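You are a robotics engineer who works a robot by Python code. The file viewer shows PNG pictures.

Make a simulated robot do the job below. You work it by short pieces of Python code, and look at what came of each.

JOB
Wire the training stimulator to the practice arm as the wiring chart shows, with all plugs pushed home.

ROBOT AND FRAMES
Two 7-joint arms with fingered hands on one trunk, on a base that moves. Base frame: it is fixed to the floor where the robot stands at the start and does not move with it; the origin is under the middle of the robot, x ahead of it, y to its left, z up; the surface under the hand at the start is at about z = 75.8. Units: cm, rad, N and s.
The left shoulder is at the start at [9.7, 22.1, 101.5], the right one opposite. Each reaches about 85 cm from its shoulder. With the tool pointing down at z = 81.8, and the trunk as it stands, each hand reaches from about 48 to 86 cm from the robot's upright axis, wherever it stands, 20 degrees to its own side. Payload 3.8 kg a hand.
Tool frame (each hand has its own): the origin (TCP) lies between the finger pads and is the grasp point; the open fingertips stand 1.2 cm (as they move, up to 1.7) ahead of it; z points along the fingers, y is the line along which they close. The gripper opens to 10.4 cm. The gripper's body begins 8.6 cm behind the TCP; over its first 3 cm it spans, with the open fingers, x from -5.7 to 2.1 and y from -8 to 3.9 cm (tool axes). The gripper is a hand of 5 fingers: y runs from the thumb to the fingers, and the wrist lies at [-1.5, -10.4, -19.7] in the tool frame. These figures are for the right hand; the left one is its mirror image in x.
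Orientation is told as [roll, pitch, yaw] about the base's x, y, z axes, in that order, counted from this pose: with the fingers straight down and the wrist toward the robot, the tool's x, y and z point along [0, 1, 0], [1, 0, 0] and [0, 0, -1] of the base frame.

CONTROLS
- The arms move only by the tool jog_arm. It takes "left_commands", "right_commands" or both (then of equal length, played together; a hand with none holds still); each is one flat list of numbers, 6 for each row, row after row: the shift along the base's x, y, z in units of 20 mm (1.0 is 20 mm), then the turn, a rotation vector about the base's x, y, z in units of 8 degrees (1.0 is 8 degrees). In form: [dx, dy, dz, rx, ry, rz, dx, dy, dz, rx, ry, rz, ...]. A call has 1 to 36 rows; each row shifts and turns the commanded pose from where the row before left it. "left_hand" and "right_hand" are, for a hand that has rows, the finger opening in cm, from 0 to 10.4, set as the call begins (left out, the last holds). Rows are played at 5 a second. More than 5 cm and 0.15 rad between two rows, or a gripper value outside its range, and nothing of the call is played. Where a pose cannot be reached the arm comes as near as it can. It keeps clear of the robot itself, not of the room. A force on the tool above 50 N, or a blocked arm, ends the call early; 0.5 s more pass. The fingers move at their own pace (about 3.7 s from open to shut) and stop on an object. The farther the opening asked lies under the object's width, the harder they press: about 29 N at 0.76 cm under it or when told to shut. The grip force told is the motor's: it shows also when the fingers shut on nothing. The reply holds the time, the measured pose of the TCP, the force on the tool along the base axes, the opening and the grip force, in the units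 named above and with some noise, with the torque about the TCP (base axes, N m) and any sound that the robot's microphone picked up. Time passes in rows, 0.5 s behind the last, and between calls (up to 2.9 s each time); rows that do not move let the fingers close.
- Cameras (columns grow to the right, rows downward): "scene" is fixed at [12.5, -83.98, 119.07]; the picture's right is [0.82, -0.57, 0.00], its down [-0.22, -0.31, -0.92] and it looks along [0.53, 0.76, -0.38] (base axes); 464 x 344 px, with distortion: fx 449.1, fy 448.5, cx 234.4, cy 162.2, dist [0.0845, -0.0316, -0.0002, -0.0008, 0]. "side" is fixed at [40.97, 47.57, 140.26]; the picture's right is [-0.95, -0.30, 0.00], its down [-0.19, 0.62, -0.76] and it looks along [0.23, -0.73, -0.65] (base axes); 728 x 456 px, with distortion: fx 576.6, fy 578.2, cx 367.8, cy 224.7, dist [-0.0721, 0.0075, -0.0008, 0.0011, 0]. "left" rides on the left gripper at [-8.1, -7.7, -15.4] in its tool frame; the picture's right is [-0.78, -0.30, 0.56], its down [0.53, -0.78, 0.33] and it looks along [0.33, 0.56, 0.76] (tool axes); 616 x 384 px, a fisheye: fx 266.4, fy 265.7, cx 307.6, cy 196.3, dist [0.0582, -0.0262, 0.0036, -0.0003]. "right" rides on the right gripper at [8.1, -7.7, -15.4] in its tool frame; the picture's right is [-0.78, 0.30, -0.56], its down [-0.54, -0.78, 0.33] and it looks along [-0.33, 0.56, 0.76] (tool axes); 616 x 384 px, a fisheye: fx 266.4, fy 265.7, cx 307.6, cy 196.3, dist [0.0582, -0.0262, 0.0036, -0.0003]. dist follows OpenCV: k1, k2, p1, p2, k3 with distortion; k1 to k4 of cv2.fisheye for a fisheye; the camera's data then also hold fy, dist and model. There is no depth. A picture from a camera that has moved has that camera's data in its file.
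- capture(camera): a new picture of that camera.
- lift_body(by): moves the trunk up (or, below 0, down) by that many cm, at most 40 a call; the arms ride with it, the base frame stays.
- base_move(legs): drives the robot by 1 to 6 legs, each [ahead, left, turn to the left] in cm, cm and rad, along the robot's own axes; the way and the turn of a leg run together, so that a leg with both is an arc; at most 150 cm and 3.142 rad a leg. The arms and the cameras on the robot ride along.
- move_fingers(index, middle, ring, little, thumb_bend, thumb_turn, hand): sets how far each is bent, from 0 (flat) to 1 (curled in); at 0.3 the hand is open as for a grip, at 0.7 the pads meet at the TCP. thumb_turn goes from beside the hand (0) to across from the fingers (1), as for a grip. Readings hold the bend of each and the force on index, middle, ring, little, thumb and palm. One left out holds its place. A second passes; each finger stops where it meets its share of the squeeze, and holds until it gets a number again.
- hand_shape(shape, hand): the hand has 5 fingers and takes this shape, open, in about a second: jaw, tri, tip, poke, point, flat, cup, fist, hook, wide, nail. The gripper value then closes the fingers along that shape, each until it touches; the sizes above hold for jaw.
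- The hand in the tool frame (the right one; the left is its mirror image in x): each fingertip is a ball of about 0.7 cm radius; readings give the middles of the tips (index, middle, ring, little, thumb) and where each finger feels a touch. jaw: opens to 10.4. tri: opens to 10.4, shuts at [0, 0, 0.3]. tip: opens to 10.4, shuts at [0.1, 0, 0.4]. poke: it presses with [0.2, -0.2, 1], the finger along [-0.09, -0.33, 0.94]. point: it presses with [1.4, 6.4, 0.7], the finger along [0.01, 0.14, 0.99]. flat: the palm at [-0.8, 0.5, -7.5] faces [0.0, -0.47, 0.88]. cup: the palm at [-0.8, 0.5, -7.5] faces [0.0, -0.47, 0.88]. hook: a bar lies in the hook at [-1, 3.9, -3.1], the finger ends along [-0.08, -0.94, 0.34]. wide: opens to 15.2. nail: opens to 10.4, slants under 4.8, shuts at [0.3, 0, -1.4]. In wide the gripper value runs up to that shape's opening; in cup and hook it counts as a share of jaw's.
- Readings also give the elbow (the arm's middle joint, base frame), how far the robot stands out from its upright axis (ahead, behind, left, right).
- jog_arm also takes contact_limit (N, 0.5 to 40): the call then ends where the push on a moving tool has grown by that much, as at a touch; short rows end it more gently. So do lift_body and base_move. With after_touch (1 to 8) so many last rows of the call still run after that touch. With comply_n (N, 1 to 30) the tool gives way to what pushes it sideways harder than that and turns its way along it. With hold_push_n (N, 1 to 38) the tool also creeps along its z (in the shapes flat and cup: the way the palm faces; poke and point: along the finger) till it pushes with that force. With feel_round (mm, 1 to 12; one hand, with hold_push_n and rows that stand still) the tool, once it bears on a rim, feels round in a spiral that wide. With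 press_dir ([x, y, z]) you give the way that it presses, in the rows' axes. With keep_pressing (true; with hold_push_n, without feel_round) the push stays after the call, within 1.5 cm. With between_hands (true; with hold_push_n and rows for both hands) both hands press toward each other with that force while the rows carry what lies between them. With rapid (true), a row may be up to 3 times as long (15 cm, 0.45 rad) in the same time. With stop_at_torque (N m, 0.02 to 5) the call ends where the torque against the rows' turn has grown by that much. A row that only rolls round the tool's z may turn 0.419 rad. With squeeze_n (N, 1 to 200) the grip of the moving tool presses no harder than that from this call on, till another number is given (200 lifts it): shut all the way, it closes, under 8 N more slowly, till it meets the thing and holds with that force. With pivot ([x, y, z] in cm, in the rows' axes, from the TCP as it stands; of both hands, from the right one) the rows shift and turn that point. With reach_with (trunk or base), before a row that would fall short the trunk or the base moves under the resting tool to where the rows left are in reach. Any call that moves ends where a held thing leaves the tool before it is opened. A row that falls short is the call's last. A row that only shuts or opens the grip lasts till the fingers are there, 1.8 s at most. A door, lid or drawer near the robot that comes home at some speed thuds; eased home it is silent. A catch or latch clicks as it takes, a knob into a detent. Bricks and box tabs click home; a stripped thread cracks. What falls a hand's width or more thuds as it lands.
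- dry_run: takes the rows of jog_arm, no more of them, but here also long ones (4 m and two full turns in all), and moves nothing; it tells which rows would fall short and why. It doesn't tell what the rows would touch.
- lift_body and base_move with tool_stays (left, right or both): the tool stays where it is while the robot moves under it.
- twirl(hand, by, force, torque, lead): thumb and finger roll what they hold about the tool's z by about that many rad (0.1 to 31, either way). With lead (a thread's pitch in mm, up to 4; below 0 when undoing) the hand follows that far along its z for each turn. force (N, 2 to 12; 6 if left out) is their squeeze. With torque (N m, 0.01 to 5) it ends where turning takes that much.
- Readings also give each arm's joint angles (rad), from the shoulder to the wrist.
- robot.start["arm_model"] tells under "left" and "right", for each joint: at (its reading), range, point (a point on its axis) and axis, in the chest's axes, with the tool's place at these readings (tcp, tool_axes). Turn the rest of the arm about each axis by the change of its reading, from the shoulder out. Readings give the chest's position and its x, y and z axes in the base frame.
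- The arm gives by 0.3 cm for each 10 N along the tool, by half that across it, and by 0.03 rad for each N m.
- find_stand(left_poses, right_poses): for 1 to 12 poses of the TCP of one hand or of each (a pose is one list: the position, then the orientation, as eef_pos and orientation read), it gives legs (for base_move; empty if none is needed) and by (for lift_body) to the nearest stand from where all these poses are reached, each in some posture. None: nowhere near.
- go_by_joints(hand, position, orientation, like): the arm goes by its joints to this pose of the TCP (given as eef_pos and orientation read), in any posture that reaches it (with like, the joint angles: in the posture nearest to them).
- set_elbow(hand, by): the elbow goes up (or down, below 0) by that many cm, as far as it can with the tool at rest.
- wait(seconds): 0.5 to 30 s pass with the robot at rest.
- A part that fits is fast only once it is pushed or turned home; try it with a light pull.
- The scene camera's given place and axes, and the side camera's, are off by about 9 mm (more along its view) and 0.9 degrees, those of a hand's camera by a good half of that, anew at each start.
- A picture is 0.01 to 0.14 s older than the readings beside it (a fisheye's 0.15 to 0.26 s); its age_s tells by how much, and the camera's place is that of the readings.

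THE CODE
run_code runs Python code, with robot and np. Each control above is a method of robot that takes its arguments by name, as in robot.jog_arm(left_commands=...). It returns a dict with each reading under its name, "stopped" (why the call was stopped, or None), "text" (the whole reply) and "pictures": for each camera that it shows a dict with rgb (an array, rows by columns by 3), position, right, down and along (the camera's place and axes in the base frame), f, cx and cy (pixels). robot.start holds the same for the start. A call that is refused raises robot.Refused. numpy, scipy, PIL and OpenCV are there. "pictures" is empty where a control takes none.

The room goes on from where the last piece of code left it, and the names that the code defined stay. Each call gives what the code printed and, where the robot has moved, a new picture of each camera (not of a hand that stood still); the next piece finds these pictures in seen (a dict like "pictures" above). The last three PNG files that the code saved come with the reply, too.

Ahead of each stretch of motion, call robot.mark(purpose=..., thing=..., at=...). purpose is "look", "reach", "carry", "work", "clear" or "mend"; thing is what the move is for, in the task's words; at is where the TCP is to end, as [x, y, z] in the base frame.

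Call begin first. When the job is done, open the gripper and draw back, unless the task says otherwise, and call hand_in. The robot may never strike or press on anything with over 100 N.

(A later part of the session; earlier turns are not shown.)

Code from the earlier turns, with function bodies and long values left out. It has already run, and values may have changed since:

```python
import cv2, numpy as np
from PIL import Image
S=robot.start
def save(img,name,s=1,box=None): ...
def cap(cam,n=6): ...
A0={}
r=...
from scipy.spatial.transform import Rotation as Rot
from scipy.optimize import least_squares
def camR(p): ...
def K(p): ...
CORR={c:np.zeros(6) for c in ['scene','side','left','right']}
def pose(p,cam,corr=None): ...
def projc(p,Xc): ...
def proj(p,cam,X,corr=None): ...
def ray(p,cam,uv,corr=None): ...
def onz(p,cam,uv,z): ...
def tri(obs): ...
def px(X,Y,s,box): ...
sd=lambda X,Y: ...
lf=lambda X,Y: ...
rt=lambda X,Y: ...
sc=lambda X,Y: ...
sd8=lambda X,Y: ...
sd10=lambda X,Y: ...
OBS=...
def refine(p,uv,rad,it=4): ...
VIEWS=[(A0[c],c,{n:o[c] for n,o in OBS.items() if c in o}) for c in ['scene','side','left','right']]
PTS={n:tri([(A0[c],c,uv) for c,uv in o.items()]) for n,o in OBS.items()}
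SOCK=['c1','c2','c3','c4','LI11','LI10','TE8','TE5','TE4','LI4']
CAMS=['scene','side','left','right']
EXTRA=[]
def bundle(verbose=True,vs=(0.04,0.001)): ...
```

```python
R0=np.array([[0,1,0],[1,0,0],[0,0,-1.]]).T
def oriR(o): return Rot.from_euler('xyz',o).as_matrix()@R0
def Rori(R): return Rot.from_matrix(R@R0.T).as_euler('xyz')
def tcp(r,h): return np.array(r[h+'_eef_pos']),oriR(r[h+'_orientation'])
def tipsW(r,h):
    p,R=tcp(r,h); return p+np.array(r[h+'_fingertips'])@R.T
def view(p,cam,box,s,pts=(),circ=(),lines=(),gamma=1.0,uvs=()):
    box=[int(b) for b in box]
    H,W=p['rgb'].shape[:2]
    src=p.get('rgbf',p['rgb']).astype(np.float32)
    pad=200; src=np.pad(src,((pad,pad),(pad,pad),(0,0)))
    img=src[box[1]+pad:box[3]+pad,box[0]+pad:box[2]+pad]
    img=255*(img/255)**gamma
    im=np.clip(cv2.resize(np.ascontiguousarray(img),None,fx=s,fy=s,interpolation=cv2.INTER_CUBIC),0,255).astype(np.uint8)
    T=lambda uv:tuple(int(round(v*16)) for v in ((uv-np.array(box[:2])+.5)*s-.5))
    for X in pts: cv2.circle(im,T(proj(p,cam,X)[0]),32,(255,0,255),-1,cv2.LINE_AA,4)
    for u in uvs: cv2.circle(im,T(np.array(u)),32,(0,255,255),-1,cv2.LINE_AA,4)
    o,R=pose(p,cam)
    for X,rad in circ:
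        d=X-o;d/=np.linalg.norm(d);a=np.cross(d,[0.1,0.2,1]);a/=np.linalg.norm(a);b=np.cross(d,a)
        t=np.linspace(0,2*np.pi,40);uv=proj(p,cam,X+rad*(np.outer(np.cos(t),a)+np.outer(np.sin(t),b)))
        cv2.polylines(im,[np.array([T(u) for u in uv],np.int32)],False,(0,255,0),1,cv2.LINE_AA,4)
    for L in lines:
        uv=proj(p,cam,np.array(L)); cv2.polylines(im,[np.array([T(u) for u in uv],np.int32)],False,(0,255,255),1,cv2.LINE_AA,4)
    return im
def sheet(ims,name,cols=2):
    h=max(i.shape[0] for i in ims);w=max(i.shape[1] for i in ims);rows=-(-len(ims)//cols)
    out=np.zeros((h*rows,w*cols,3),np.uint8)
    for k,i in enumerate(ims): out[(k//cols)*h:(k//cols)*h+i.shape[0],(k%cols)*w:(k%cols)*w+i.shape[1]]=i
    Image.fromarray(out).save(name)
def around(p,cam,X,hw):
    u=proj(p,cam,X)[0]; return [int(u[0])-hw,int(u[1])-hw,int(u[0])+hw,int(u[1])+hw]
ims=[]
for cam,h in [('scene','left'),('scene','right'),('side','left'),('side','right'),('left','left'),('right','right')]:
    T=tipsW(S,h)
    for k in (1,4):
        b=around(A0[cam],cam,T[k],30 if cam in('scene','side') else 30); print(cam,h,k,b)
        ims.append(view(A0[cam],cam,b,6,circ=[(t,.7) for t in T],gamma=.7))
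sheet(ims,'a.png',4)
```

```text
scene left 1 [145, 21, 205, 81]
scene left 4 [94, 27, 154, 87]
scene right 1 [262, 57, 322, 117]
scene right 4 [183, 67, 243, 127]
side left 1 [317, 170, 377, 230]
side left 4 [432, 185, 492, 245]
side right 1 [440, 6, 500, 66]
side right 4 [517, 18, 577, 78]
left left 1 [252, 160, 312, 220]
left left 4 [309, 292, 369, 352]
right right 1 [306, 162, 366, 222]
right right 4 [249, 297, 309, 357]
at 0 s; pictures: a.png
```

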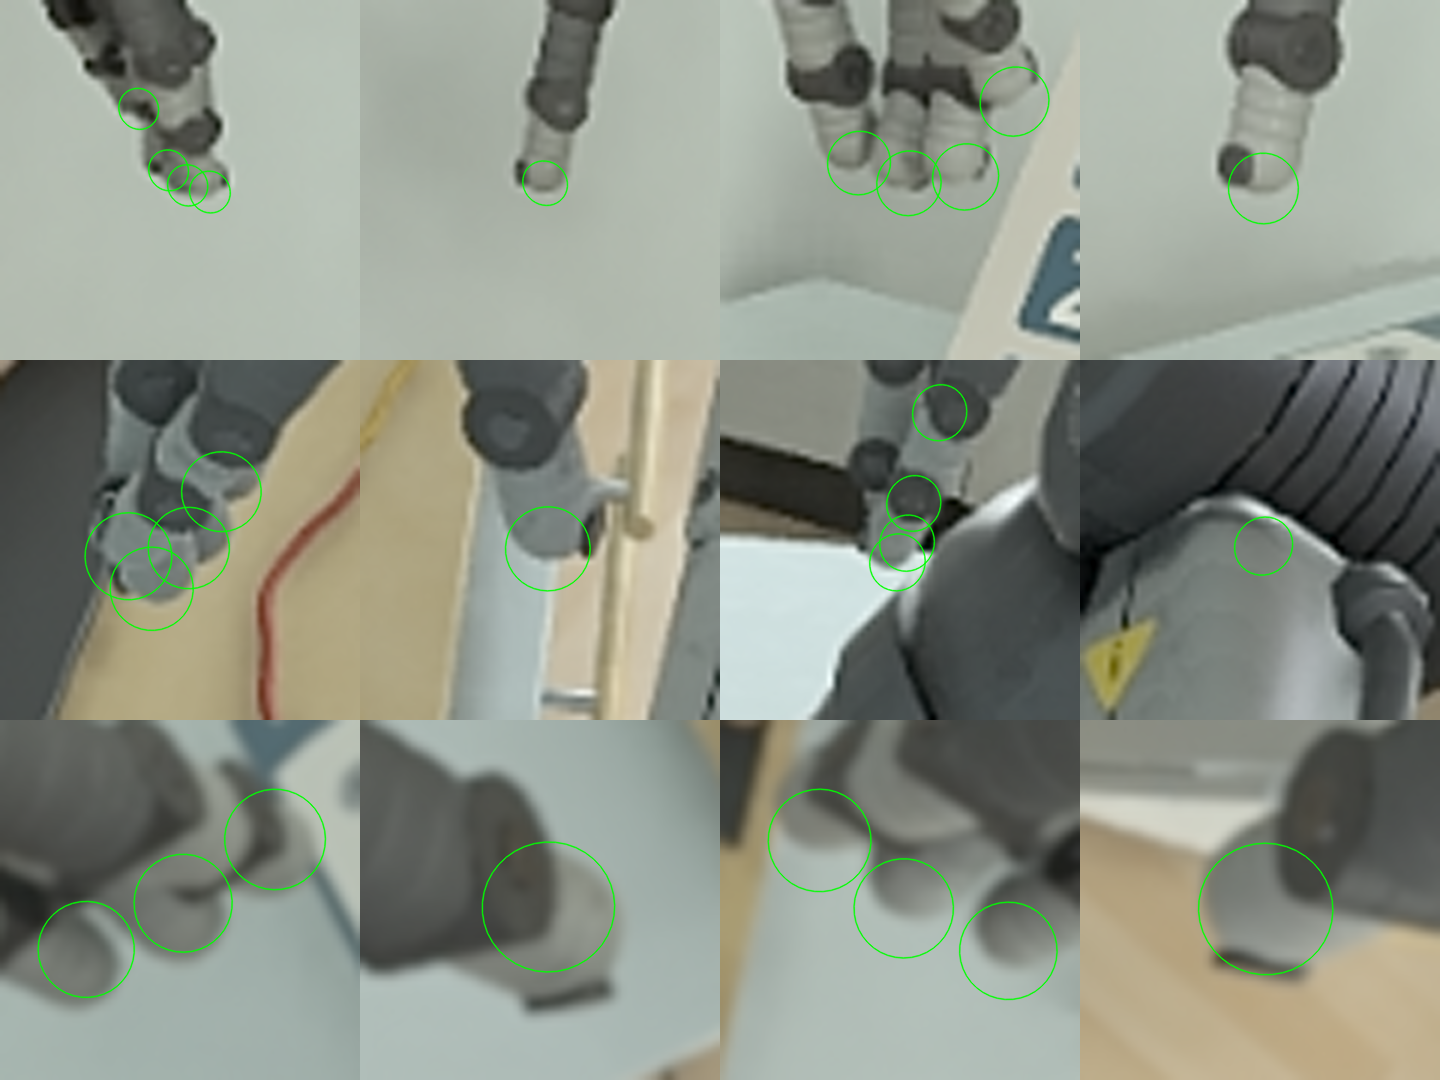

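```python
FT=[('scene','left',4,px(186,170,6,(94,27))),('scene','right',4,px(183,158,6,(183,67))),
('scene','right',0,px(126,140,6,(262,57))),('scene','right',1,px(185,163,6,(262,57))),('scene','right',2,px(242,153,6,(262,57))),
('side','left',4,px(190,158,6,(432,185))),('side','left',1,px(152,202,6,(317,170))),('side','right',1,px(170,180,6,(440,6))),
('left','left',0,px(72,242,6,(252,160))),('left','left',1,px(180,202,6,(252,160))),('left','left',2,px(268,133,6,(252,160))),('left','left',4,px(197,210,6,(309,292))),
('right','right',2,px(102,83,6,(306,162))),('right','right',1,px(192,152,6,(306,162))),('right','right',0,px(300,200,6,(306,162))),('right','right',4,px(192,165,6,(249,297)))]
T0={h:tipsW(S,h) for h in('left','right')}
def ex_ft(pts,corr):
    return np.concatenate([(proj(A0[c],c,T0[h][k],corr[c])[0]-uv)/(1.2 if c in('scene','side') else 2.0) for c,h,k,uv in FT])
EXTRA.append(ex_ft)
bundle(); print(ex_ft(PTS,CORR).reshape(-1,2).T)
z=PTS['rL'][2]
for n,(tip,face,rear,sr) in dict(r=((170,461),(198,378),(245,215),(264,155)),b=((573,510),(594,420),(635,253),(650,195)),y=((968,547),(986,458),(1012,290),(1026,228))).items():
    X=onz(A0['side'],'side',[sd10(*q) for q in(tip,face,rear,sr)],z); d=X[0]-X[3]
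    print(n,np.linalg.norm(np.diff(X,axis=0),axis=1),np.degrees(np.arctan2(d[1],d[0])))
for n,q in dict(r=((1112,611),(1083,598),(1024,571),(1004,563)),b=((1044,668),(1016,654),(957,625),(936,615)),y=((975,729),(947,714),(886,681),(864,669))).items():
    X=onz(A0['scene'],'scene',[sc(*u) for u in q],z); d=X[0]-X[3]
    print(n,np.linalg.norm(np.diff(X,axis=0),axis=1),np.degrees(np.arctan2(d[1],d[0])))
b=np.radians(48);ps=np.radians(6.5)
LP=[list(PTS[n])+[b,0,ps] for n in('yL','bL','rL')]+[list(PTS[n]+[0,0,1.5])+[b-np.pi/2,0,ps] for n in('c1','c4')]
RP=[list(PTS[n])+[-b,0,ps] for n in('yR','bR','rR')]+[list(PTS[n]+[0,0,1.5])+[np.pi/2-b,0,ps] for n in('LI11','TE5')]
print(robot.find_stand(left_poses=LP,right_poses=RP)['text'])
print(robot.find_stand(left_poses=LP)['text'])
print(robot.find_stand(right_poses=RP)['text'])
save(A0['side']['rgb'],'a.png',4,(320,0,620,240))
```

```text
0 scene rms 0.19 {} 
1 side rms 0.15 {'brd1': [-0.4, -0.6]} 
2 left rms 0.18 {} [ 0.01   0.009 -0.002 -0.     0.    -0.   ]
3 right rms 0.2 {'brd3': [0.1, 0.9]} [ 0.008  0.001  0.005 -0.     0.     0.   ]
scene [-0.169  1.063 -0.272] [-0.066 -0.346  0.428] +- [0.186 0.177 0.316] [0.137 0.142 0.148]
side [ 0.304 -0.527  0.064] [-0.387 -0.081 -0.002] +- [0.252 0.17  0.322] [0.105 0.176 0.193]
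left [-0.227 -0.211 -0.031] [-0.047  0.512 -0.104] +- [0.118 0.134 0.122] [0.203 0.183 0.127]
right [-0.19   0.347  0.361] [-0.175  0.247  0.599] +- [0.104 0.131 0.144] [0.192 0.159 0.132]
c1 [74.478  7.311 82.536] [0.164 0.15  0.16 ]
c2 [74.927  3.172 82.536] [0.161 0.139 0.16 ]
c3 [75.377 -0.967 82.536] [0.159 0.129 0.16 ]
c4 [75.827 -5.107 82.536] [0.158 0.122 0.16 ]
LI11 [ 75.957 -13.738  81.555] [0.156 0.111 0.159]
LI10 [ 76.462 -18.37   81.554] [0.157 0.109 0.159]
TE8 [ 77.158 -23.056  81.554] [0.16  0.11  0.159]
TE5 [ 77.779 -27.787  81.554] [0.163 0.114 0.159]
TE4 [ 78.351 -32.895  81.554] [0.167 0.121 0.159]
LI4 [ 78.248 -38.371  81.554] [0.171 0.13  0.159]
rL [60.167  5.691 78.284] [0.135 0.14  0.153]
bL [55.044  4.793 78.285] [0.123 0.135 0.152]
yL [50.146  3.835 78.283] [0.116 0.132 0.152]
rR [ 65.788 -47.056  78.289] [0.158 0.144 0.153]
bR [ 60.718 -47.999  78.284] [0.142 0.141 0.152]
yR [ 55.837 -48.985  78.282] [0.129 0.14  0.152]
mat1 [ 68.014 -10.765  77.921] [0.164 0.135 0.187]
mat2 [ 72.222 -48.983  77.919] [0.208 0.179 0.187]
brd1 [46.073  8.196 77.364] [0.139 0.166 0.181]
brd2 [ 52.748 -52.556  77.364] [0.167 0.172 0.181]
brd3 [ 89.909 -48.466  77.366] [0.305 0.26  0.182]
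[[ -0.477  -0.189   1.267  -0.013  -0.084  -1.352   3.732   0.55   16.214  -0.429 -15.829  -1.038  15.525  -0.713 -16.743  -0.25 ]
 [  0.309   0.801   0.419  -0.056   0.36    2.432  -3.02   -1.13   -9.173  -0.509   9.115  -0.699  10.19    0.898  -8.799  -0.208]]
r [1.299 2.625 1.004] 96.33121049915677
b [1.379 2.662 0.958] 96.36956235088354
y [1.354 2.635 1.018] 96.50994415579626
r [1.202 2.567 0.858] -81.62446179511959
b [1.153 2.513 0.917] -82.25620768652877
y [1.125 2.571 0.97 ] -82.70083163998979
legs: [[15.0, 0.0, 0.0]]
by: 0.0
legs: [[7.5, 0.0, 0.0]]
by: 0.0
legs: [[15.0, 0.0, 0.0]]
by: 0.0
at 0 s; pictures: scene, side, a.png
```

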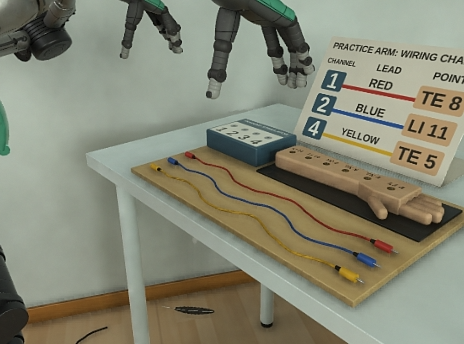

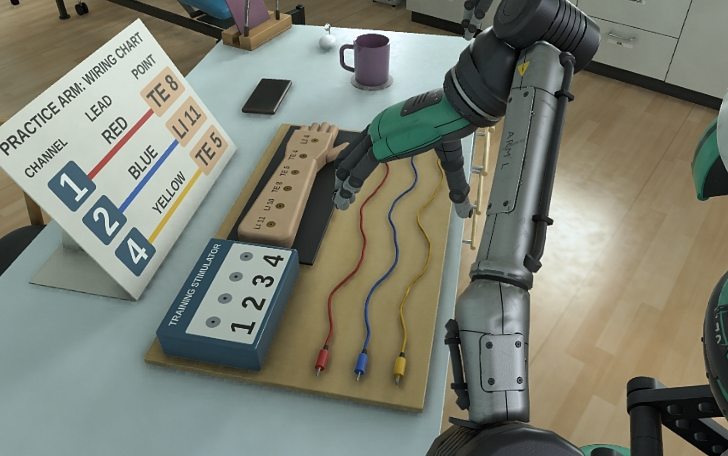

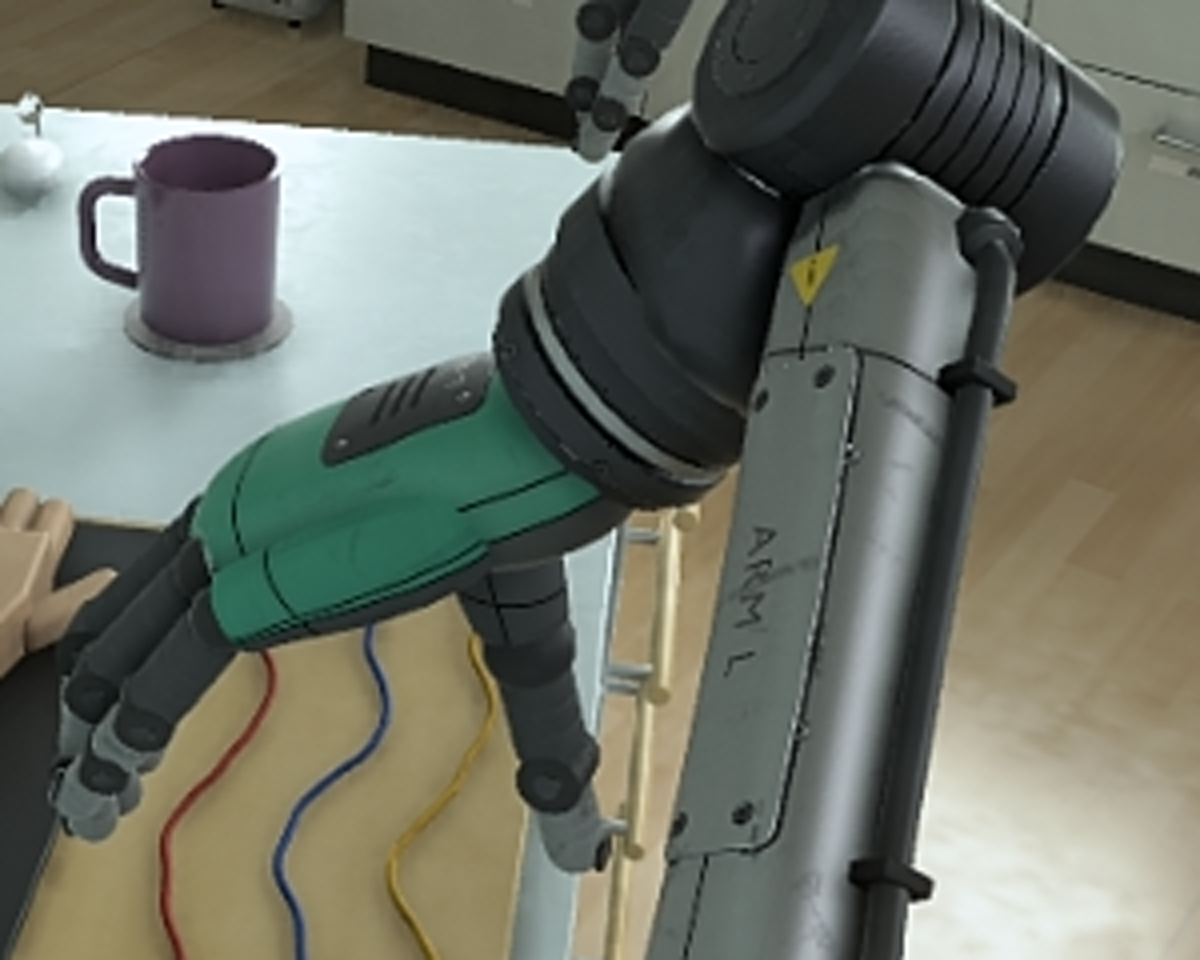

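```python
FT=[(c,h,({0:2,2:0}.get(k,k) if c in('left','right') else k),uv) for c,h,k,uv in FT]
bundle(); print(ex_ft(PTS,CORR).reshape(-1,2).T)
AM=S['arm_model']
def fk(h,q,chest):
    m=AM[h]; R=np.eye(3); t=np.zeros(3); pts=[];axs=[]
    for i in range(7):
        p=np.array(m['point'][i]); a=np.array(m['axis'][i]); pts.append(R@p+t); axs.append(R@a)
        Ri=Rot.from_rotvec(a/np.linalg.norm(a)*(q[i]-m['at'][i])).as_matrix()
        t=t+R@(p-Ri@p); R=R@Ri
    cp,cR=chest
    return cp+cR@(R@np.array(m['tcp'])+t), cR@R@np.array(m['tool_axes']).T, cp+np.array(pts)@cR.T, np.array(axs)@cR.T
def chest(r): return np.array(r['chest position']),np.array(r['chest axes']).T
for h in('left','right'):
    p,R,pts,_=fk(h,S[h+'_joint angles'],chest(S)); print(p,Rori(R),S[h+'_eef_pos']); print(pts)
# table edge, base front, furniture
print('edge',onz(A0['side'],'side',[(443,410),(461,290),(470,170)],76.0))
print('base',onz(A0['left'],'left',[(560,330),(530,332),(480,355),(440,377)],15),onz(A0['right'],'right',[(108,335),(90,320),(50,290),(10,262)],15))
print('cab',onz(A0['right'],'right',[(236,308),(243,282)],0), 'legs',onz(A0['right'],'right',[(53,208)],0),onz(A0['scene'],'scene',[(267,326)],0))
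print('chart',[tri([(A0['side'],'side',a),(A0['left'],'left',b)]) for a,b in[((136,300),lf(190,485)),((237,147),lf(697,72))]], tri([(A0['side'],'side',(136,300)),(A0['right'],'right',rt(655,70))]), tri([(A0['scene'],'scene',(332,36)),(A0['left'],'left',(231,30))]))
print('mug',onz(A0['side'],'side',[(371,82)],76))
```

```text
0 scene rms 0.19 {} 
1 side rms 0.15 {'brd1': [-0.4, -0.6]} 
2 left rms 0.18 {} [ 0.013  0.008 -0.004 -0.     0.    -0.   ]
3 right rms 0.2 {'brd3': [0.1, 0.9]} [ 0.009 -0.003  0.001  0.     0.     0.   ]
scene [-0.188  1.019 -0.256] [-0.115 -0.337  0.472] +- [0.18  0.172 0.302] [0.131 0.135 0.144]
side [ 0.271 -0.527  0.095] [-0.406 -0.055 -0.022] +- [0.248 0.168 0.302] [0.104 0.172 0.187]
left [-0.216 -0.208  0.024] [-0.056  0.54  -0.089] +- [0.104 0.115 0.117] [0.201 0.183 0.122]
right [-0.204  0.419  0.464] [-0.123  0.209  0.617] +- [0.094 0.11  0.137] [0.186 0.156 0.125]
c1 [74.477  7.302 82.484] [0.158 0.133 0.155]
c2 [74.926  3.163 82.484] [0.155 0.122 0.155]
c3 [75.375 -0.976 82.484] [0.153 0.113 0.155]
c4 [75.823 -5.115 82.484] [0.153 0.106 0.155]
LI11 [ 75.951 -13.745  81.502] [0.151 0.095 0.153]
LI10 [ 76.455 -18.376  81.502] [0.152 0.094 0.153]
TE8 [ 77.15  -23.061  81.502] [0.155 0.095 0.153]
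TE5 [ 77.77  -27.791  81.502] [0.158 0.1   0.153]
TE4 [ 78.341 -32.896  81.502] [0.163 0.107 0.153]
LI4 [ 78.236 -38.371  81.502] [0.167 0.117 0.153]
rL [60.164  5.681 78.241] [0.13  0.126 0.148]
bL [55.042  4.783 78.242] [0.118 0.121 0.148]
yL [50.144  3.825 78.24 ] [0.111 0.119 0.147]
rR [ 65.778 -47.045  78.246] [0.154 0.133 0.148]
bR [ 60.714 -47.982  78.241] [0.139 0.132 0.148]
yR [ 55.837 -48.963  78.239] [0.126 0.13  0.147]
mat1 [ 68.008 -10.773  77.873] [0.16  0.124 0.182]
mat2 [ 72.212 -48.975  77.871] [0.205 0.169 0.183]
brd1 [46.071  8.19  77.326] [0.136 0.155 0.178]
brd2 [ 52.749 -52.531  77.326] [0.165 0.164 0.178]
brd3 [ 89.874 -48.439  77.328] [0.299 0.25  0.179]
[[-0.565 -0.169  1.289  0.016 -0.049 -1.253  3.78   0.601  0.333 -0.585 -0.26  -1.111 -0.04  -0.48  -0.704 -0.136]
 [ 0.209  0.775  0.311 -0.162  0.254  2.294 -3.2   -1.318  0.004 -0.549 -0.145 -0.547  0.582  0.566  0.13  -0.219]]
[ 50.946   2.063 103.986] [ 0.001  0.002 -0.   ] [51.02, 2.1, 104.03]
[[  9.686  15.08  101.438]
 [  9.686  21.98  101.439]
 [ 17.773  25.289 102.109]
 [ 37.421  30.726 105.398]
 [ 40.356  22.344 111.731]
 [ 40.541   3.545 123.739]
 [ 43.837   3.545 119.333]]
[ 45.881 -38.981 105.418] [ 0.001  0.001 -0.   ] [45.93, -38.84, 105.34]
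[[  9.686 -15.34  101.435]
 [  9.686 -22.24  101.435]
 [  8.151 -30.51  103.906]
 [  7.078 -49.79  111.23 ]
 [ 16.486 -48.567 116.611]
 [ 35.447 -40.502 125.145]
 [ 38.758 -40.498 120.748]]
edge [[ 43.544   6.914  76.   ]
 [ 45.164 -13.974  76.   ]
 [ 49.19  -45.393  76.   ]]
base [[ 14.614 -29.156  15.   ]
 [ 20.265 -19.083  15.   ]
 [ 21.769   0.1    15.   ]
 [ 20.281  16.28   15.   ]] [[ 19.206 -25.627  15.   ]
 [ 20.699 -17.693  15.   ]
 [ 21.759   0.117  15.   ]
 [ 20.483  19.369  15.   ]]
cab [[ 51.38  -70.152   0.   ]
 [ 63.914 -68.515   0.   ]] legs [[48.132 21.908 -0.   ]] [[94.159 16.135  0.   ]]
chart [array([90.913,  3.221, 76.749]), array([ 94.972, -37.775,  77.207])] [91.027  3.094 76.473] [104.706   4.337 102.529]
mug [[ 78.127 -74.418  76.   ]]
at 0 s; pictures: none, as the robot has not moved
```

```python
FT[6]=('side','left',2,FT[6][3]); a_,b_=FT[3][3],FT[4][3]; FT[3]=('scene','right',1,b_);FT[4]=('scene','right',2,a_)
bundle(False); print(ex_ft(PTS,CORR).reshape(-1,2).T); print({n:PTS[n].round(2).tolist() for n in('c1','TE5','yL','yR','brd1')})
def ik(h,p,R,ch,q0,wq=0.05):
    rg=np.array(AM[h]['range']); mid=rg.mean(1); hw=(rg[:,1]-rg[:,0])/2
    def f(q):
        a,B,pts,_=fk(h,q,ch)
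        return np.r_[(a-p),30*Rot.from_matrix(B@R.T).as_rotvec(),wq*((q-mid)/hw)**3,0.02*(q-q0)]
    s=least_squares(f,np.clip(q0,rg[:,0]+1e-3,rg[:,1]-1e-3),bounds=(rg[:,0],rg[:,1]),max_nfev=40)
    q=s.x; return q,np.linalg.norm(s.fun[:6]),np.minimum(q-rg[:,0],rg[:,1]-q),fk(h,q,ch)[2]
def chest_at(x,y,th,dz=0):
    Rz=Rot.from_euler('z',th).as_matrix(); cp,cR=chest(S); return np.array([x,y,dz])+Rz@cp,Rz@cR
import time
for st in [(10,-20,0.11),(15,-22,0.11),(7,-26,0.11)]:
    ch=chest_at(*st); print(st)
    for h,PP in(('left',LP),('right',RP)):
        q=np.array(S[h+'_joint angles'])
        for P_ in PP:
            q,e,m,pts=ik(h,np.array(P_[:3]),oriR(P_[3:]),ch,q)
            print(' ',h,np.round(P_[:3],0),'err %.2f'%e,q.round(2),'min margin %.2f j%d'%(m.min(),m.argmin()+1),'elbow',pts[3].round(0),'wr',pts[5].round(0))
```

```text
[[-0.442 -0.231  0.742 -8.503  7.195 -0.225  0.406  1.327  0.556 -0.327  0.034 -0.671  0.018 -0.412 -0.621 -0.156]
 [-0.047  0.574  0.038  0.941 -1.407  0.511  0.601 -1.654 -0.261 -0.829 -0.448 -0.557  0.492  0.494  0.07  -0.131]]
{'c1': [74.72, 7.54, 82.15], 'TE5': [78.04, -27.79, 81.17], 'yL': [50.21, 4.02, 77.92], 'yR': [55.95, -49.09, 77.92], 'brd1': [46.1, 8.42, 77.0]}
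(10, -20, 0.11)
  left [50.  4. 78.] err 0.00 [ 2.27  0.48 -2.21  2.36  1.   -1.9   1.56] min margin 0.11 j6 elbow [ 41.  17. 110.] wr [ 41. -11.  93.]
  left [55.  5. 78.] err 0.00 [ 2.28  0.5  -2.22  2.22  0.95 -1.81  1.43] min margin 0.20 j6 elbow [ 41.  17. 110.] wr [ 46. -10.  93.]
  left [60.  6. 78.] err 0.00 [ 2.19  0.53 -2.15  2.06  0.87 -1.77  1.27] min margin 0.24 j6 elbow [ 41.  18. 108.] wr [51. -9. 93.]
  left [74.  7. 84.] err 0.00 [ 1.78  1.08 -1.54  1.54  1.88 -0.62  0.53] min margin 0.97 j4 elbow [ 31.  29. 100.] wr [62. 20. 98.]
  left [76. -5. 84.] err 0.00 [ 1.72  0.86 -1.46  1.62  1.42 -0.63  1.04] min margin 0.89 j4 elbow [36. 25. 98.] wr [64.  8. 98.]
  right [ 56. -49.  78.] err 0.88 [ 0.73  1.19 -0.78  2.51  0.1  -1.92  0.6 ] min margin 0.00 j4 elbow [ 32. -66.  91.] wr [ 45. -36.  92.]
  right [ 61. -48.  78.] err 0.00 [ 0.87  1.11 -0.85  2.38  0.12 -1.88  0.55] min margin 0.13 j6 elbow [ 34. -65.  90.] wr [ 49. -36.  93.]
  right [ 66. -47.  78.] err 0.00 [ 1.    1.   -0.9   2.2   0.12 -1.83  0.48] min margin 0.18 j6 elbow [ 37. -63.  89.] wr [ 54. -35.  93.]
  right [ 76. -14.  83.] err 0.00 [ 1.1   0.41 -0.61  1.63  0.86 -1.11  0.92] min margin 0.81 j2 elbow [ 44. -49.  84.] wr [ 67. -29.  97.]
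  right [ 78. -28.  83.] err 0.00 [ 0.99  0.63 -0.38  1.61  1.14 -1.14  0.63] min margin 0.87 j6 elbow [ 41. -55.  84.] wr [ 69. -43.  97.]
(15, -22, 0.11)
  left [50.  4. 78.] err 0.71 [ 2.3   0.51 -2.26  2.51  1.02 -1.94  1.68] min margin 0.00 j4 elbow [ 46.  16. 110.] wr [ 42. -11.  92.]
  left [55.  5. 78.] err 0.00 [ 2.34  0.56 -2.3   2.41  0.95 -1.84  1.54] min margin 0.10 j4 elbow [ 45.  17. 111.] wr [ 46. -10.  93.]
  left [60.  6. 78.] err 0.00 [ 2.24  0.63 -2.22  2.26  0.85 -1.82  1.35] min margin 0.19 j6 elbow [ 44.  19. 109.] wr [51. -9. 93.]
  left [74.  7. 84.] err 0.00 [ 1.65  1.26 -1.4   1.73  1.84 -0.64  0.54] min margin 0.79 j4 elbow [31. 29. 99.] wr [62. 20. 98.]
  left [76. -5. 84.] err 0.00 [ 2.1   1.01 -1.94  1.84  1.49 -0.43  1.16] min margin 0.62 j3 elbow [ 37.  26. 104.] wr [64.  8. 98.]
  right [ 56. -49.  78.] err 4.14 [-0.79  2.27  0.68  2.51  0.71 -1.86  1.4 ] min margin 0.00 j4 elbow [ 48. -62. 109.] wr [ 48. -34.  91.]
  right [ 61. -48.  78.] err 0.34 [-0.64  2.26  0.58  2.51  0.7  -1.73  1.35] min margin 0.00 j4 elbow [ 47. -63. 111.] wr [ 49. -35.  92.]
  right [ 66. -47.  78.] err 0.00 [-0.66  2.32  0.64  2.35  0.73 -1.63  1.29] min margin 0.16 j4 elbow [ 48. -61. 111.] wr [ 54. -35.  93.]
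  right [ 76. -14.  83.] err 0.00 [-0.93  2.48  1.04  1.82  1.01 -0.39  1.88] min margin 0.09 j2 elbow [ 52. -56. 108.] wr [ 67. -29.  97.]
  right [ 78. -28.  83.] err 0.00 [-0.77  2.16  0.84  1.85  1.75 -0.26  0.98] min margin 0.38 j1 elbow [ 46. -64. 108.] wr [ 69. -43.  97.]
(7, -26, 0.11)
  left [50.  4. 78.] err 0.00 [ 2.01  0.85 -2.01  2.35  0.63 -1.95  1.18] min margin 0.05 j6 elbow [ 33.  19. 103.] wr [ 41. -11.  93.]
  left [55.  5. 78.] err 0.00 [ 2.01  0.82 -1.98  2.19  0.62 -1.85  1.09] min margin 0.16 j6 elbow [ 34.  19. 103.] wr [ 46. -10.  93.]
  left [60.  6. 78.] err 0.00 [ 1.94  0.78 -1.89  2.    0.59 -1.77  0.97] min margin 0.24 j6 elbow [ 35.  18. 102.] wr [51. -9. 93.]
  left [74.  7. 84.] err 0.00 [ 1.51  0.97 -1.1   1.25  1.86 -0.85  0.3 ] min margin 1.01 j5 elbow [30. 21. 96.] wr [62. 20. 98.]
  left [76. -5. 84.] err 0.00 [ 1.59  0.84 -1.25  1.42  1.58 -0.72  0.7 ] min margin 1.09 j4 elbow [33. 19. 96.] wr [64.  8. 98.]
  right [ 56. -49.  78.] err 0.00 [-0.65  2.43  0.64  2.39  0.82 -1.66  1.4 ] min margin 0.12 j4 elbow [ 41. -63. 113.] wr [ 44. -37.  93.]
  right [ 61. -48.  78.] err 0.00 [-0.76  2.42  0.76  2.22  0.79 -1.64  1.26] min margin 0.15 j2 elbow [ 42. -62. 111.] wr [ 49. -36.  93.]
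  right [ 66. -47.  78.] err 0.00 [-0.85  2.46  0.84  2.03  0.79 -1.57  1.16] min margin 0.11 j2 elbow [ 44. -61. 109.] wr [ 54. -35.  93.]
  right [ 76. -14.  83.] err 2.84 [-1.15  2.57  1.29  1.52  1.28 -0.43  1.46] min margin 0.00 j2 elbow [ 46. -58. 103.] wr [ 65. -32.  97.]
  right [ 78. -28.  83.] err 0.00 [-1.05  2.38  1.12  1.45  1.98 -0.37  0.73] min margin 0.10 j1 elbow [ 44. -63. 105.] wr [ 69. -43.  97.]
at 0 s; pictures: none, as the robot has not moved
```

```python
FT[3]=('scene','right',1,a_);FT[4]=('scene','right',2,b_)
bundle(False); print(ex_ft(PTS,CORR).reshape(-1,2).T); print({n:PTS[n].round(2).tolist() for n in PTS})
def poses(b,psL=6.5,psR=6.5):
    b=np.radians(b);ps=np.radians(6.5)
    LP=[list(PTS[n])+[b,0,ps] for n in('yL','rL')]+[list(PTS[n]+[0,0,1.5])+[b-np.pi/2,0,np.radians(psL)] for n in('c1','c4')]
    RP=[list(PTS[n])+[-b,0,ps] for n in('yR','rR')]+[list(PTS[n]+[0,0,1.5])+[np.pi/2-b,0,np.radians(psR)] for n in('LI11','TE5')]
    return LP,RP
LP,RP=poses(47)
t0=time.time()
for st in [(x,y,th,dz) for x in(2,6) for y in(-10,-18) for th in (0,0.11) for dz in(0,10)]:
    ch=chest_at(*st); out=[]
    for h,PP,q in(('left',LP,np.array([2.2,.5,-2.1,2.3,1,-1.9,1.5])),('right',RP,np.array([.8,1.1,-.8,2.3,.1,-1.9,.6]))):
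        for P_ in PP:
            q,e,m,pts=ik(h,np.array(P_[:3]),oriR(P_[3:]),ch,q)
            out.append('%.2f/j%d/%d'%(m.min() if e<0.05 else -e,m.argmin()+1,pts[3][2]))
    print(st,' '.join(out))
print(time.time()-t0)
```

```text
[[-0.424 -0.009  1.016 -0.294 -0.408 -0.229  0.315  1.23   0.56  -0.325  0.035 -0.647  0.093 -0.336 -0.545 -0.064]
 [-0.034  0.612  0.067 -0.416  0.012  0.57   0.672 -1.687 -0.267 -0.838 -0.458 -0.584  0.517  0.518  0.092 -0.084]]
{'c1': [74.69, 7.53, 82.19], 'c2': [75.14, 3.36, 82.19], 'c3': [75.59, -0.8, 82.19], 'c4': [76.04, -4.96, 82.19], 'LI11': [76.16, -13.64, 81.21], 'LI10': [76.67, -18.3, 81.21], 'TE8': [77.37, -23.01, 81.21], 'TE5': [77.99, -27.77, 81.21], 'TE4': [78.57, -32.91, 81.21], 'LI4': [78.47, -38.41, 81.21], 'rL': [60.27, 5.89, 77.95], 'bL': [55.12, 4.99, 77.96], 'yL': [50.2, 4.02, 77.95], 'rR': [65.93, -47.12, 77.96], 'bR': [60.83, -48.06, 77.96], 'yR': [55.92, -49.04, 77.95], 'mat1': [68.17, -10.66, 77.57], 'mat2': [72.41, -49.07, 77.56], 'brd1': [46.1, 8.41, 77.04], 'brd2': [52.81, -52.62, 77.04], 'brd3': [90.13, -48.49, 77.04]}
(2, -10, 0, 0) 0.18/j6/110 0.28/j6/106 1.15/j4/97 1.03/j2/98 0.33/j4/93 0.54/j6/88 0.70/j2/88 0.82/j2/90
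(2, -10, 0, 10) 0.18/j6/111 0.29/j6/108 1.17/j5/103 0.96/j3/104 0.48/j4/98 0.70/j6/94 0.68/j2/95 0.62/j4/98
(2, -10, 0.11, 0) 0.19/j6/109 0.29/j6/105 1.07/j2/96 0.82/j2/98 0.25/j4/98 0.55/j6/91 0.89/j2/87 0.87/j6/89
(2, -10, 0.11, 10) 0.17/j6/110 0.31/j6/106 1.00/j2/101 0.76/j2/103 0.41/j4/103 0.69/j6/97 0.87/j2/94 0.85/j4/96
(2, -18, 0, 0) 0.18/j6/108 0.29/j6/105 0.94/j5/98 1.18/j2/97 0.26/j6/88 0.38/j6/87 0.55/j2/89 0.72/j2/89
(2, -18, 0, 10) 0.18/j6/110 0.32/j6/107 0.83/j5/104 1.11/j3/103 0.43/j6/93 0.56/j6/91 0.52/j2/96 0.68/j2/97
(2, -18, 0.11, 0) 0.22/j6/109 0.33/j6/105 0.92/j5/98 0.97/j2/98 0.23/j4/91 0.36/j6/88 0.71/j2/87 0.89/j2/87
(2, -18, 0.11, 10) 0.22/j6/110 0.37/j6/107 0.89/j5/102 0.91/j2/104 0.39/j4/97 0.53/j6/93 0.68/j2/94 0.84/j2/94
(6, -10, 0, 0) 0.21/j6/112 0.26/j6/109 0.94/j4/100 0.97/j4/99 0.18/j4/95 0.49/j6/89 0.83/j2/86 0.88/j6/88
(6, -10, 0, 10) 0.16/j6/112 0.26/j6/110 1.04/j4/103 1.07/j4/102 0.35/j4/101 0.64/j6/95 0.80/j2/93 0.92/j2/95
(6, -10, 0.11, 0) 0.14/j6/109 0.27/j6/107 1.06/j4/98 0.94/j2/96 0.11/j4/105 0.46/j4/89 0.93/j6/85 0.85/j6/86
(6, -10, 0.11, 10) 0.17/j6/112 0.27/j6/109 1.10/j3/103 0.90/j2/102 0.28/j4/106 0.61/j4/99 0.98/j2/93 1.04/j6/94
(6, -18, 0, 0) 0.16/j6/110 0.25/j6/106 0.96/j5/99 0.97/j4/97 0.18/j4/90 0.31/j6/88 0.64/j2/86 0.84/j2/86
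(6, -18, 0, 10) 0.15/j6/111 0.26/j6/108 0.90/j5/104 0.79/j3/107 0.34/j4/94 0.49/j6/91 0.61/j2/93 0.79/j2/93
(6, -18, 0.11, 0) 0.20/j6/110 0.28/j6/106 0.99/j5/98 0.98/j3/99 0.09/j4/93 0.30/j6/88 0.79/j2/84 0.88/j6/85
(6, -18, 0.11, 10) 0.17/j6/111 0.29/j6/108 0.97/j5/103 1.03/j3/104 0.26/j4/98 0.46/j6/94 0.77/j2/92 0.95/j2/92
7.202993869781494
at 0 s; pictures: none, as the robot has not moved
```

```python
from scipy.interpolate import PchipInterpolator
from scipy.spatial.transform import RotationSpline, Slerp
last=S
def path(ws,ns,ease=True):
    # ws: list of (p,R); ns rows per leg -> list of poses
    t=np.r_[0,np.cumsum(ns)]; N=int(t[-1]); u=np.arange(N+1)/N
    if ease: u=0.45*u+0.55*(u*u*(3-2*u))
    tt=np.clip(u*N,0,N)
    Pp=PchipInterpolator(t,np.array([w[0] for w in ws]))(tt)
    RR=Slerp(t,Rot.from_matrix(np.array([w[1] for w in ws])))(tt).as_matrix()
    return list(zip(Pp,RR))
def rows(ps):
    out=[]
    for (a,A),(b,B) in zip(ps[:-1],ps[1:]):
        out+=list((b-a)/2)+list(np.degrees(Rot.from_matrix(B@A.T).as_rotvec())/8)
    return [float(v) for v in out]
def rmax(rw):
    a=np.array(rw).reshape(-1,6); return len(a),round(2*np.linalg.norm(a[:,:3],axis=1).max(),2),round(np.radians(8)*np.linalg.norm(a[:,3:],axis=1).max(),3)
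D=np.radians
def O(r,p,y): return oriR([D(r),D(p),D(y)])
for h,n,s_,sg in(('left','yL','c4',1),('right','bR','LI11',-1),('right','yR','TE5',-1),('left','rL','c1',1)):
    ws=[tcp(S,h),(PTS[n]+[0,0,6],O(47*sg,0,6.5)),(PTS[n],O(47*sg,0,6.5)),(PTS[n]+[0,0,6],O(47*sg,0,6.5)),(PTS[s_]+[0,0,6],O(-43*sg,0,6.5)),(PTS[s_]+[0,0,1.5],O(-43*sg,0,6.5))]
    rw=rows(path(ws,[10,2,2,14,2],False)); 
    r=robot.dry_run(**{h+'_commands':rw}); print(h,n,rmax(rw),r['text'])
for st in [(0,0,0,0),(0,0,0,8),(5,0,0,0),(5,-5,0,0)]:
    ch=chest_at(*st); out=[]
    for h,PP,q in(('left',LP,np.array([2.2,.5,-2.1,2.3,1,-1.9,1.5])),('right',RP,np.array([.8,1.1,-.8,2.3,.1,-1.9,.6]))):
        for P_ in PP:
            q,e,m,pts=ik(h,np.array(P_[:3]),oriR(P_[3:]),ch,q)
            out.append('%.2f/j%d/%d'%(m.min() if e<0.05 else -e,m.argmin()+1,pts[3][2]))
    print(st,' '.join(out))
```

```text
left yL (30, np.float64(3.63), np.float64(0.112)) every row is in reach
left fingertips at the last pose, as now bent (base frame): [[81.8, -4.9, 83.9], [81.8, -3.7, 82.7], [81.7, -2.2, 81.8], [81.1, 0.2, 82.2], [70.1, -5.7, 83.6]]
right bR (30, np.float64(4.02), np.float64(0.112)) every row is in reach
right fingertips at the last pose, as now bent (base frame): [[81.8, -12.4, 83.0], [82.0, -13.5, 81.8], [82.2, -15.0, 80.9], [82.2, -17.4, 81.3], [70.2, -14.2, 82.7]]
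right yR (30, np.float64(3.65), np.float64(0.112)) right hand would fall short: row 27, 28 (row 27: joint 1, 2 at its end (1 is at the shoulder); short by 0.7 cm and 0.052 rad; the last pose is in reach with the trunk moved by -5.0 cm; with reach_with the robot looks for a place from which the rows are in reach)
right fingertips at the last pose, as now bent (base frame): [[83.6, -26.5, 83.0], [83.8, -27.6, 81.8], [84.0, -29.2, 80.9], [84.1, -31.6, 81.3], [72.0, -28.3, 82.7]]
left rL (30, np.float64(3.63), np.float64(0.112)) every row is in reach
left fingertips at the last pose, as now bent (base frame): [[80.5, 7.6, 83.9], [80.4, 8.8, 82.7], [80.4, 10.3, 81.8], [79.8, 12.7, 82.2], [68.8, 6.8, 83.6]]
(0, 0, 0, 0) 0.17/j6/108 0.25/j6/104 1.05/j2/96 0.72/j2/96 0.51/j4/97 0.78/j6/89 0.79/j2/90 -0.94/j4/98
(0, 0, 0, 8) 0.11/j6/107 0.25/j6/105 1.00/j2/100 0.69/j2/102 0.61/j4/96 0.90/j6/91 0.66/j2/95 -1.89/j4/103
(5, 0, 0, 0) 0.15/j6/110 0.23/j6/107 0.95/j4/98 0.87/j2/97 0.33/j4/102 0.67/j4/92 0.96/j6/88 0.80/j6/91
(5, -5, 0, 0) 0.15/j6/110 0.25/j6/108 0.95/j4/98 0.99/j2/96 0.26/j4/99 0.62/j4/91 0.89/j2/87 0.83/j6/89
at 0 s; pictures: scene, side
```

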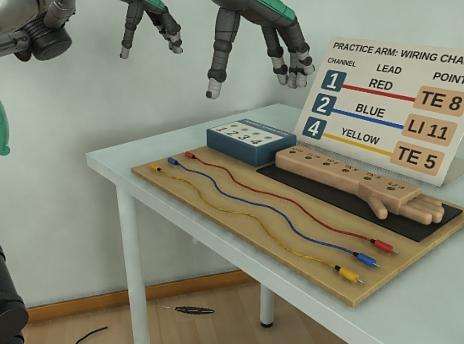

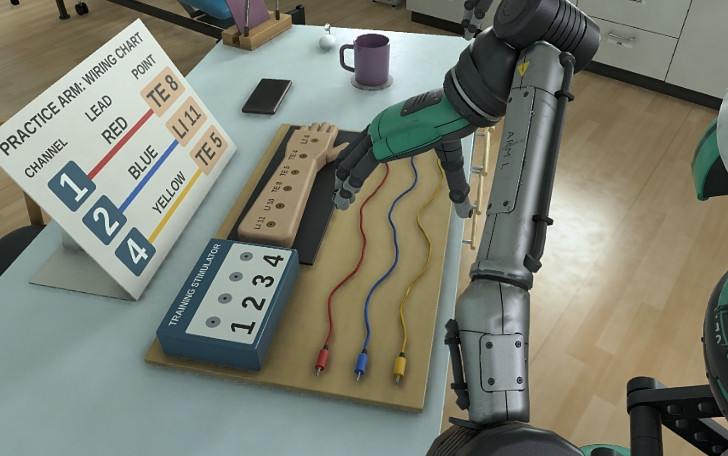

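```python
robot.mark(purpose='reach',thing='yellow lead, stimulator-end plug',at=[50.2,4.0,78.0])
r=robot.hand_shape(shape='tip',hand='left')
robot.mark(purpose='reach',thing='blue lead, arm-end plug',at=[60.8,-48.1,78.0])
r=robot.hand_shape(shape='tip',hand='right'); last=r
print(r['text'])
A1={c:cap(c,4)[0] for c in CAMS}
ims=[]
for cam,h,hw,s in[('scene','left',45,8),('scene','right',72,5),('side','left',90,4),('left','left',120,3)]:
    T=tipsW(last,h); ims.append(view(A1[cam],cam,around(A1[cam],cam,tcp(last,h)[0]+[0,0,3],hw),s,circ=[(t,.7) for t in T],gamma=.7))
sheet(ims,'a.png')
```

```text
time: 1.8
left_eef_pos: [51.01, 2.1, 104.03]
left_orientation: [0.001, 0.001, 0.0]
left_contact_force: [-0.3, -1.0, 0.6]
left_wrist_torque: [0.04, 0.01, 0.0]
left_opening: 10.4
left_finger_force: 0.0
left_shape: tip
left_bend: [0.3, 0.93, 0.95, 0.96, 0.3, 0.97]
left_finger forces: [0.0, 0.1, 0.0, 0.0, 0.0, 0.0]
left_fingertips: [[-0.08, 5.81, 0.23], [0.89, -0.49, -4.65], [2.49, -0.72, -5.46], [3.56, -0.79, -6.05], [0.01, -5.96, 0.21]]
left_joint angles: [1.965, 0.387, -0.981, 1.843, 1.122, -2.011, 1.197]
left_elbow: [37.3, 30.82, 105.26]
right_eef_pos: [45.93, -38.84, 105.35]
right_orientation: [0.001, 0.0, 0.001]
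right_contact_force: [-0.1, 0.7, 0.2]
right_wrist_torque: [0.03, -0.02, 0.03]
right_opening: 10.31
right_finger_force: 0.0
right_shape: tip
right_bend: [0.31, 0.9, 0.92, 0.92, 0.3, 0.97]
right_finger forces: [0.0, 0.0, 0.0, 0.1, 0.0, 0.0]
right_fingertips: [[0.07, 5.84, 0.33], [-0.95, -0.47, -4.23], [-2.4, -0.77, -4.95], [-3.69, -0.92, -5.56], [-0.04, -5.93, 0.27]]
right_joint angles: [0.869, 1.909, 0.003, 1.963, 1.854, -1.363, 0.379]
right_elbow: [7.12, -49.72, 111.08]
trunk travel left (down, up): [-11.1, 34.6]
robot x, y, heading: [0.0, 0.05, 0.004]
stands out: [57.7, 31.6, 37.9, 57.0]
chest position: [5.91, -0.14, 102.63]
chest axes: [[0.952, 0.0, -0.3061], [0.0, 1.0, 0.0001], [0.3061, -0.0001, 0.952]]
at 2 s; pictures: scene, side, a.png
```

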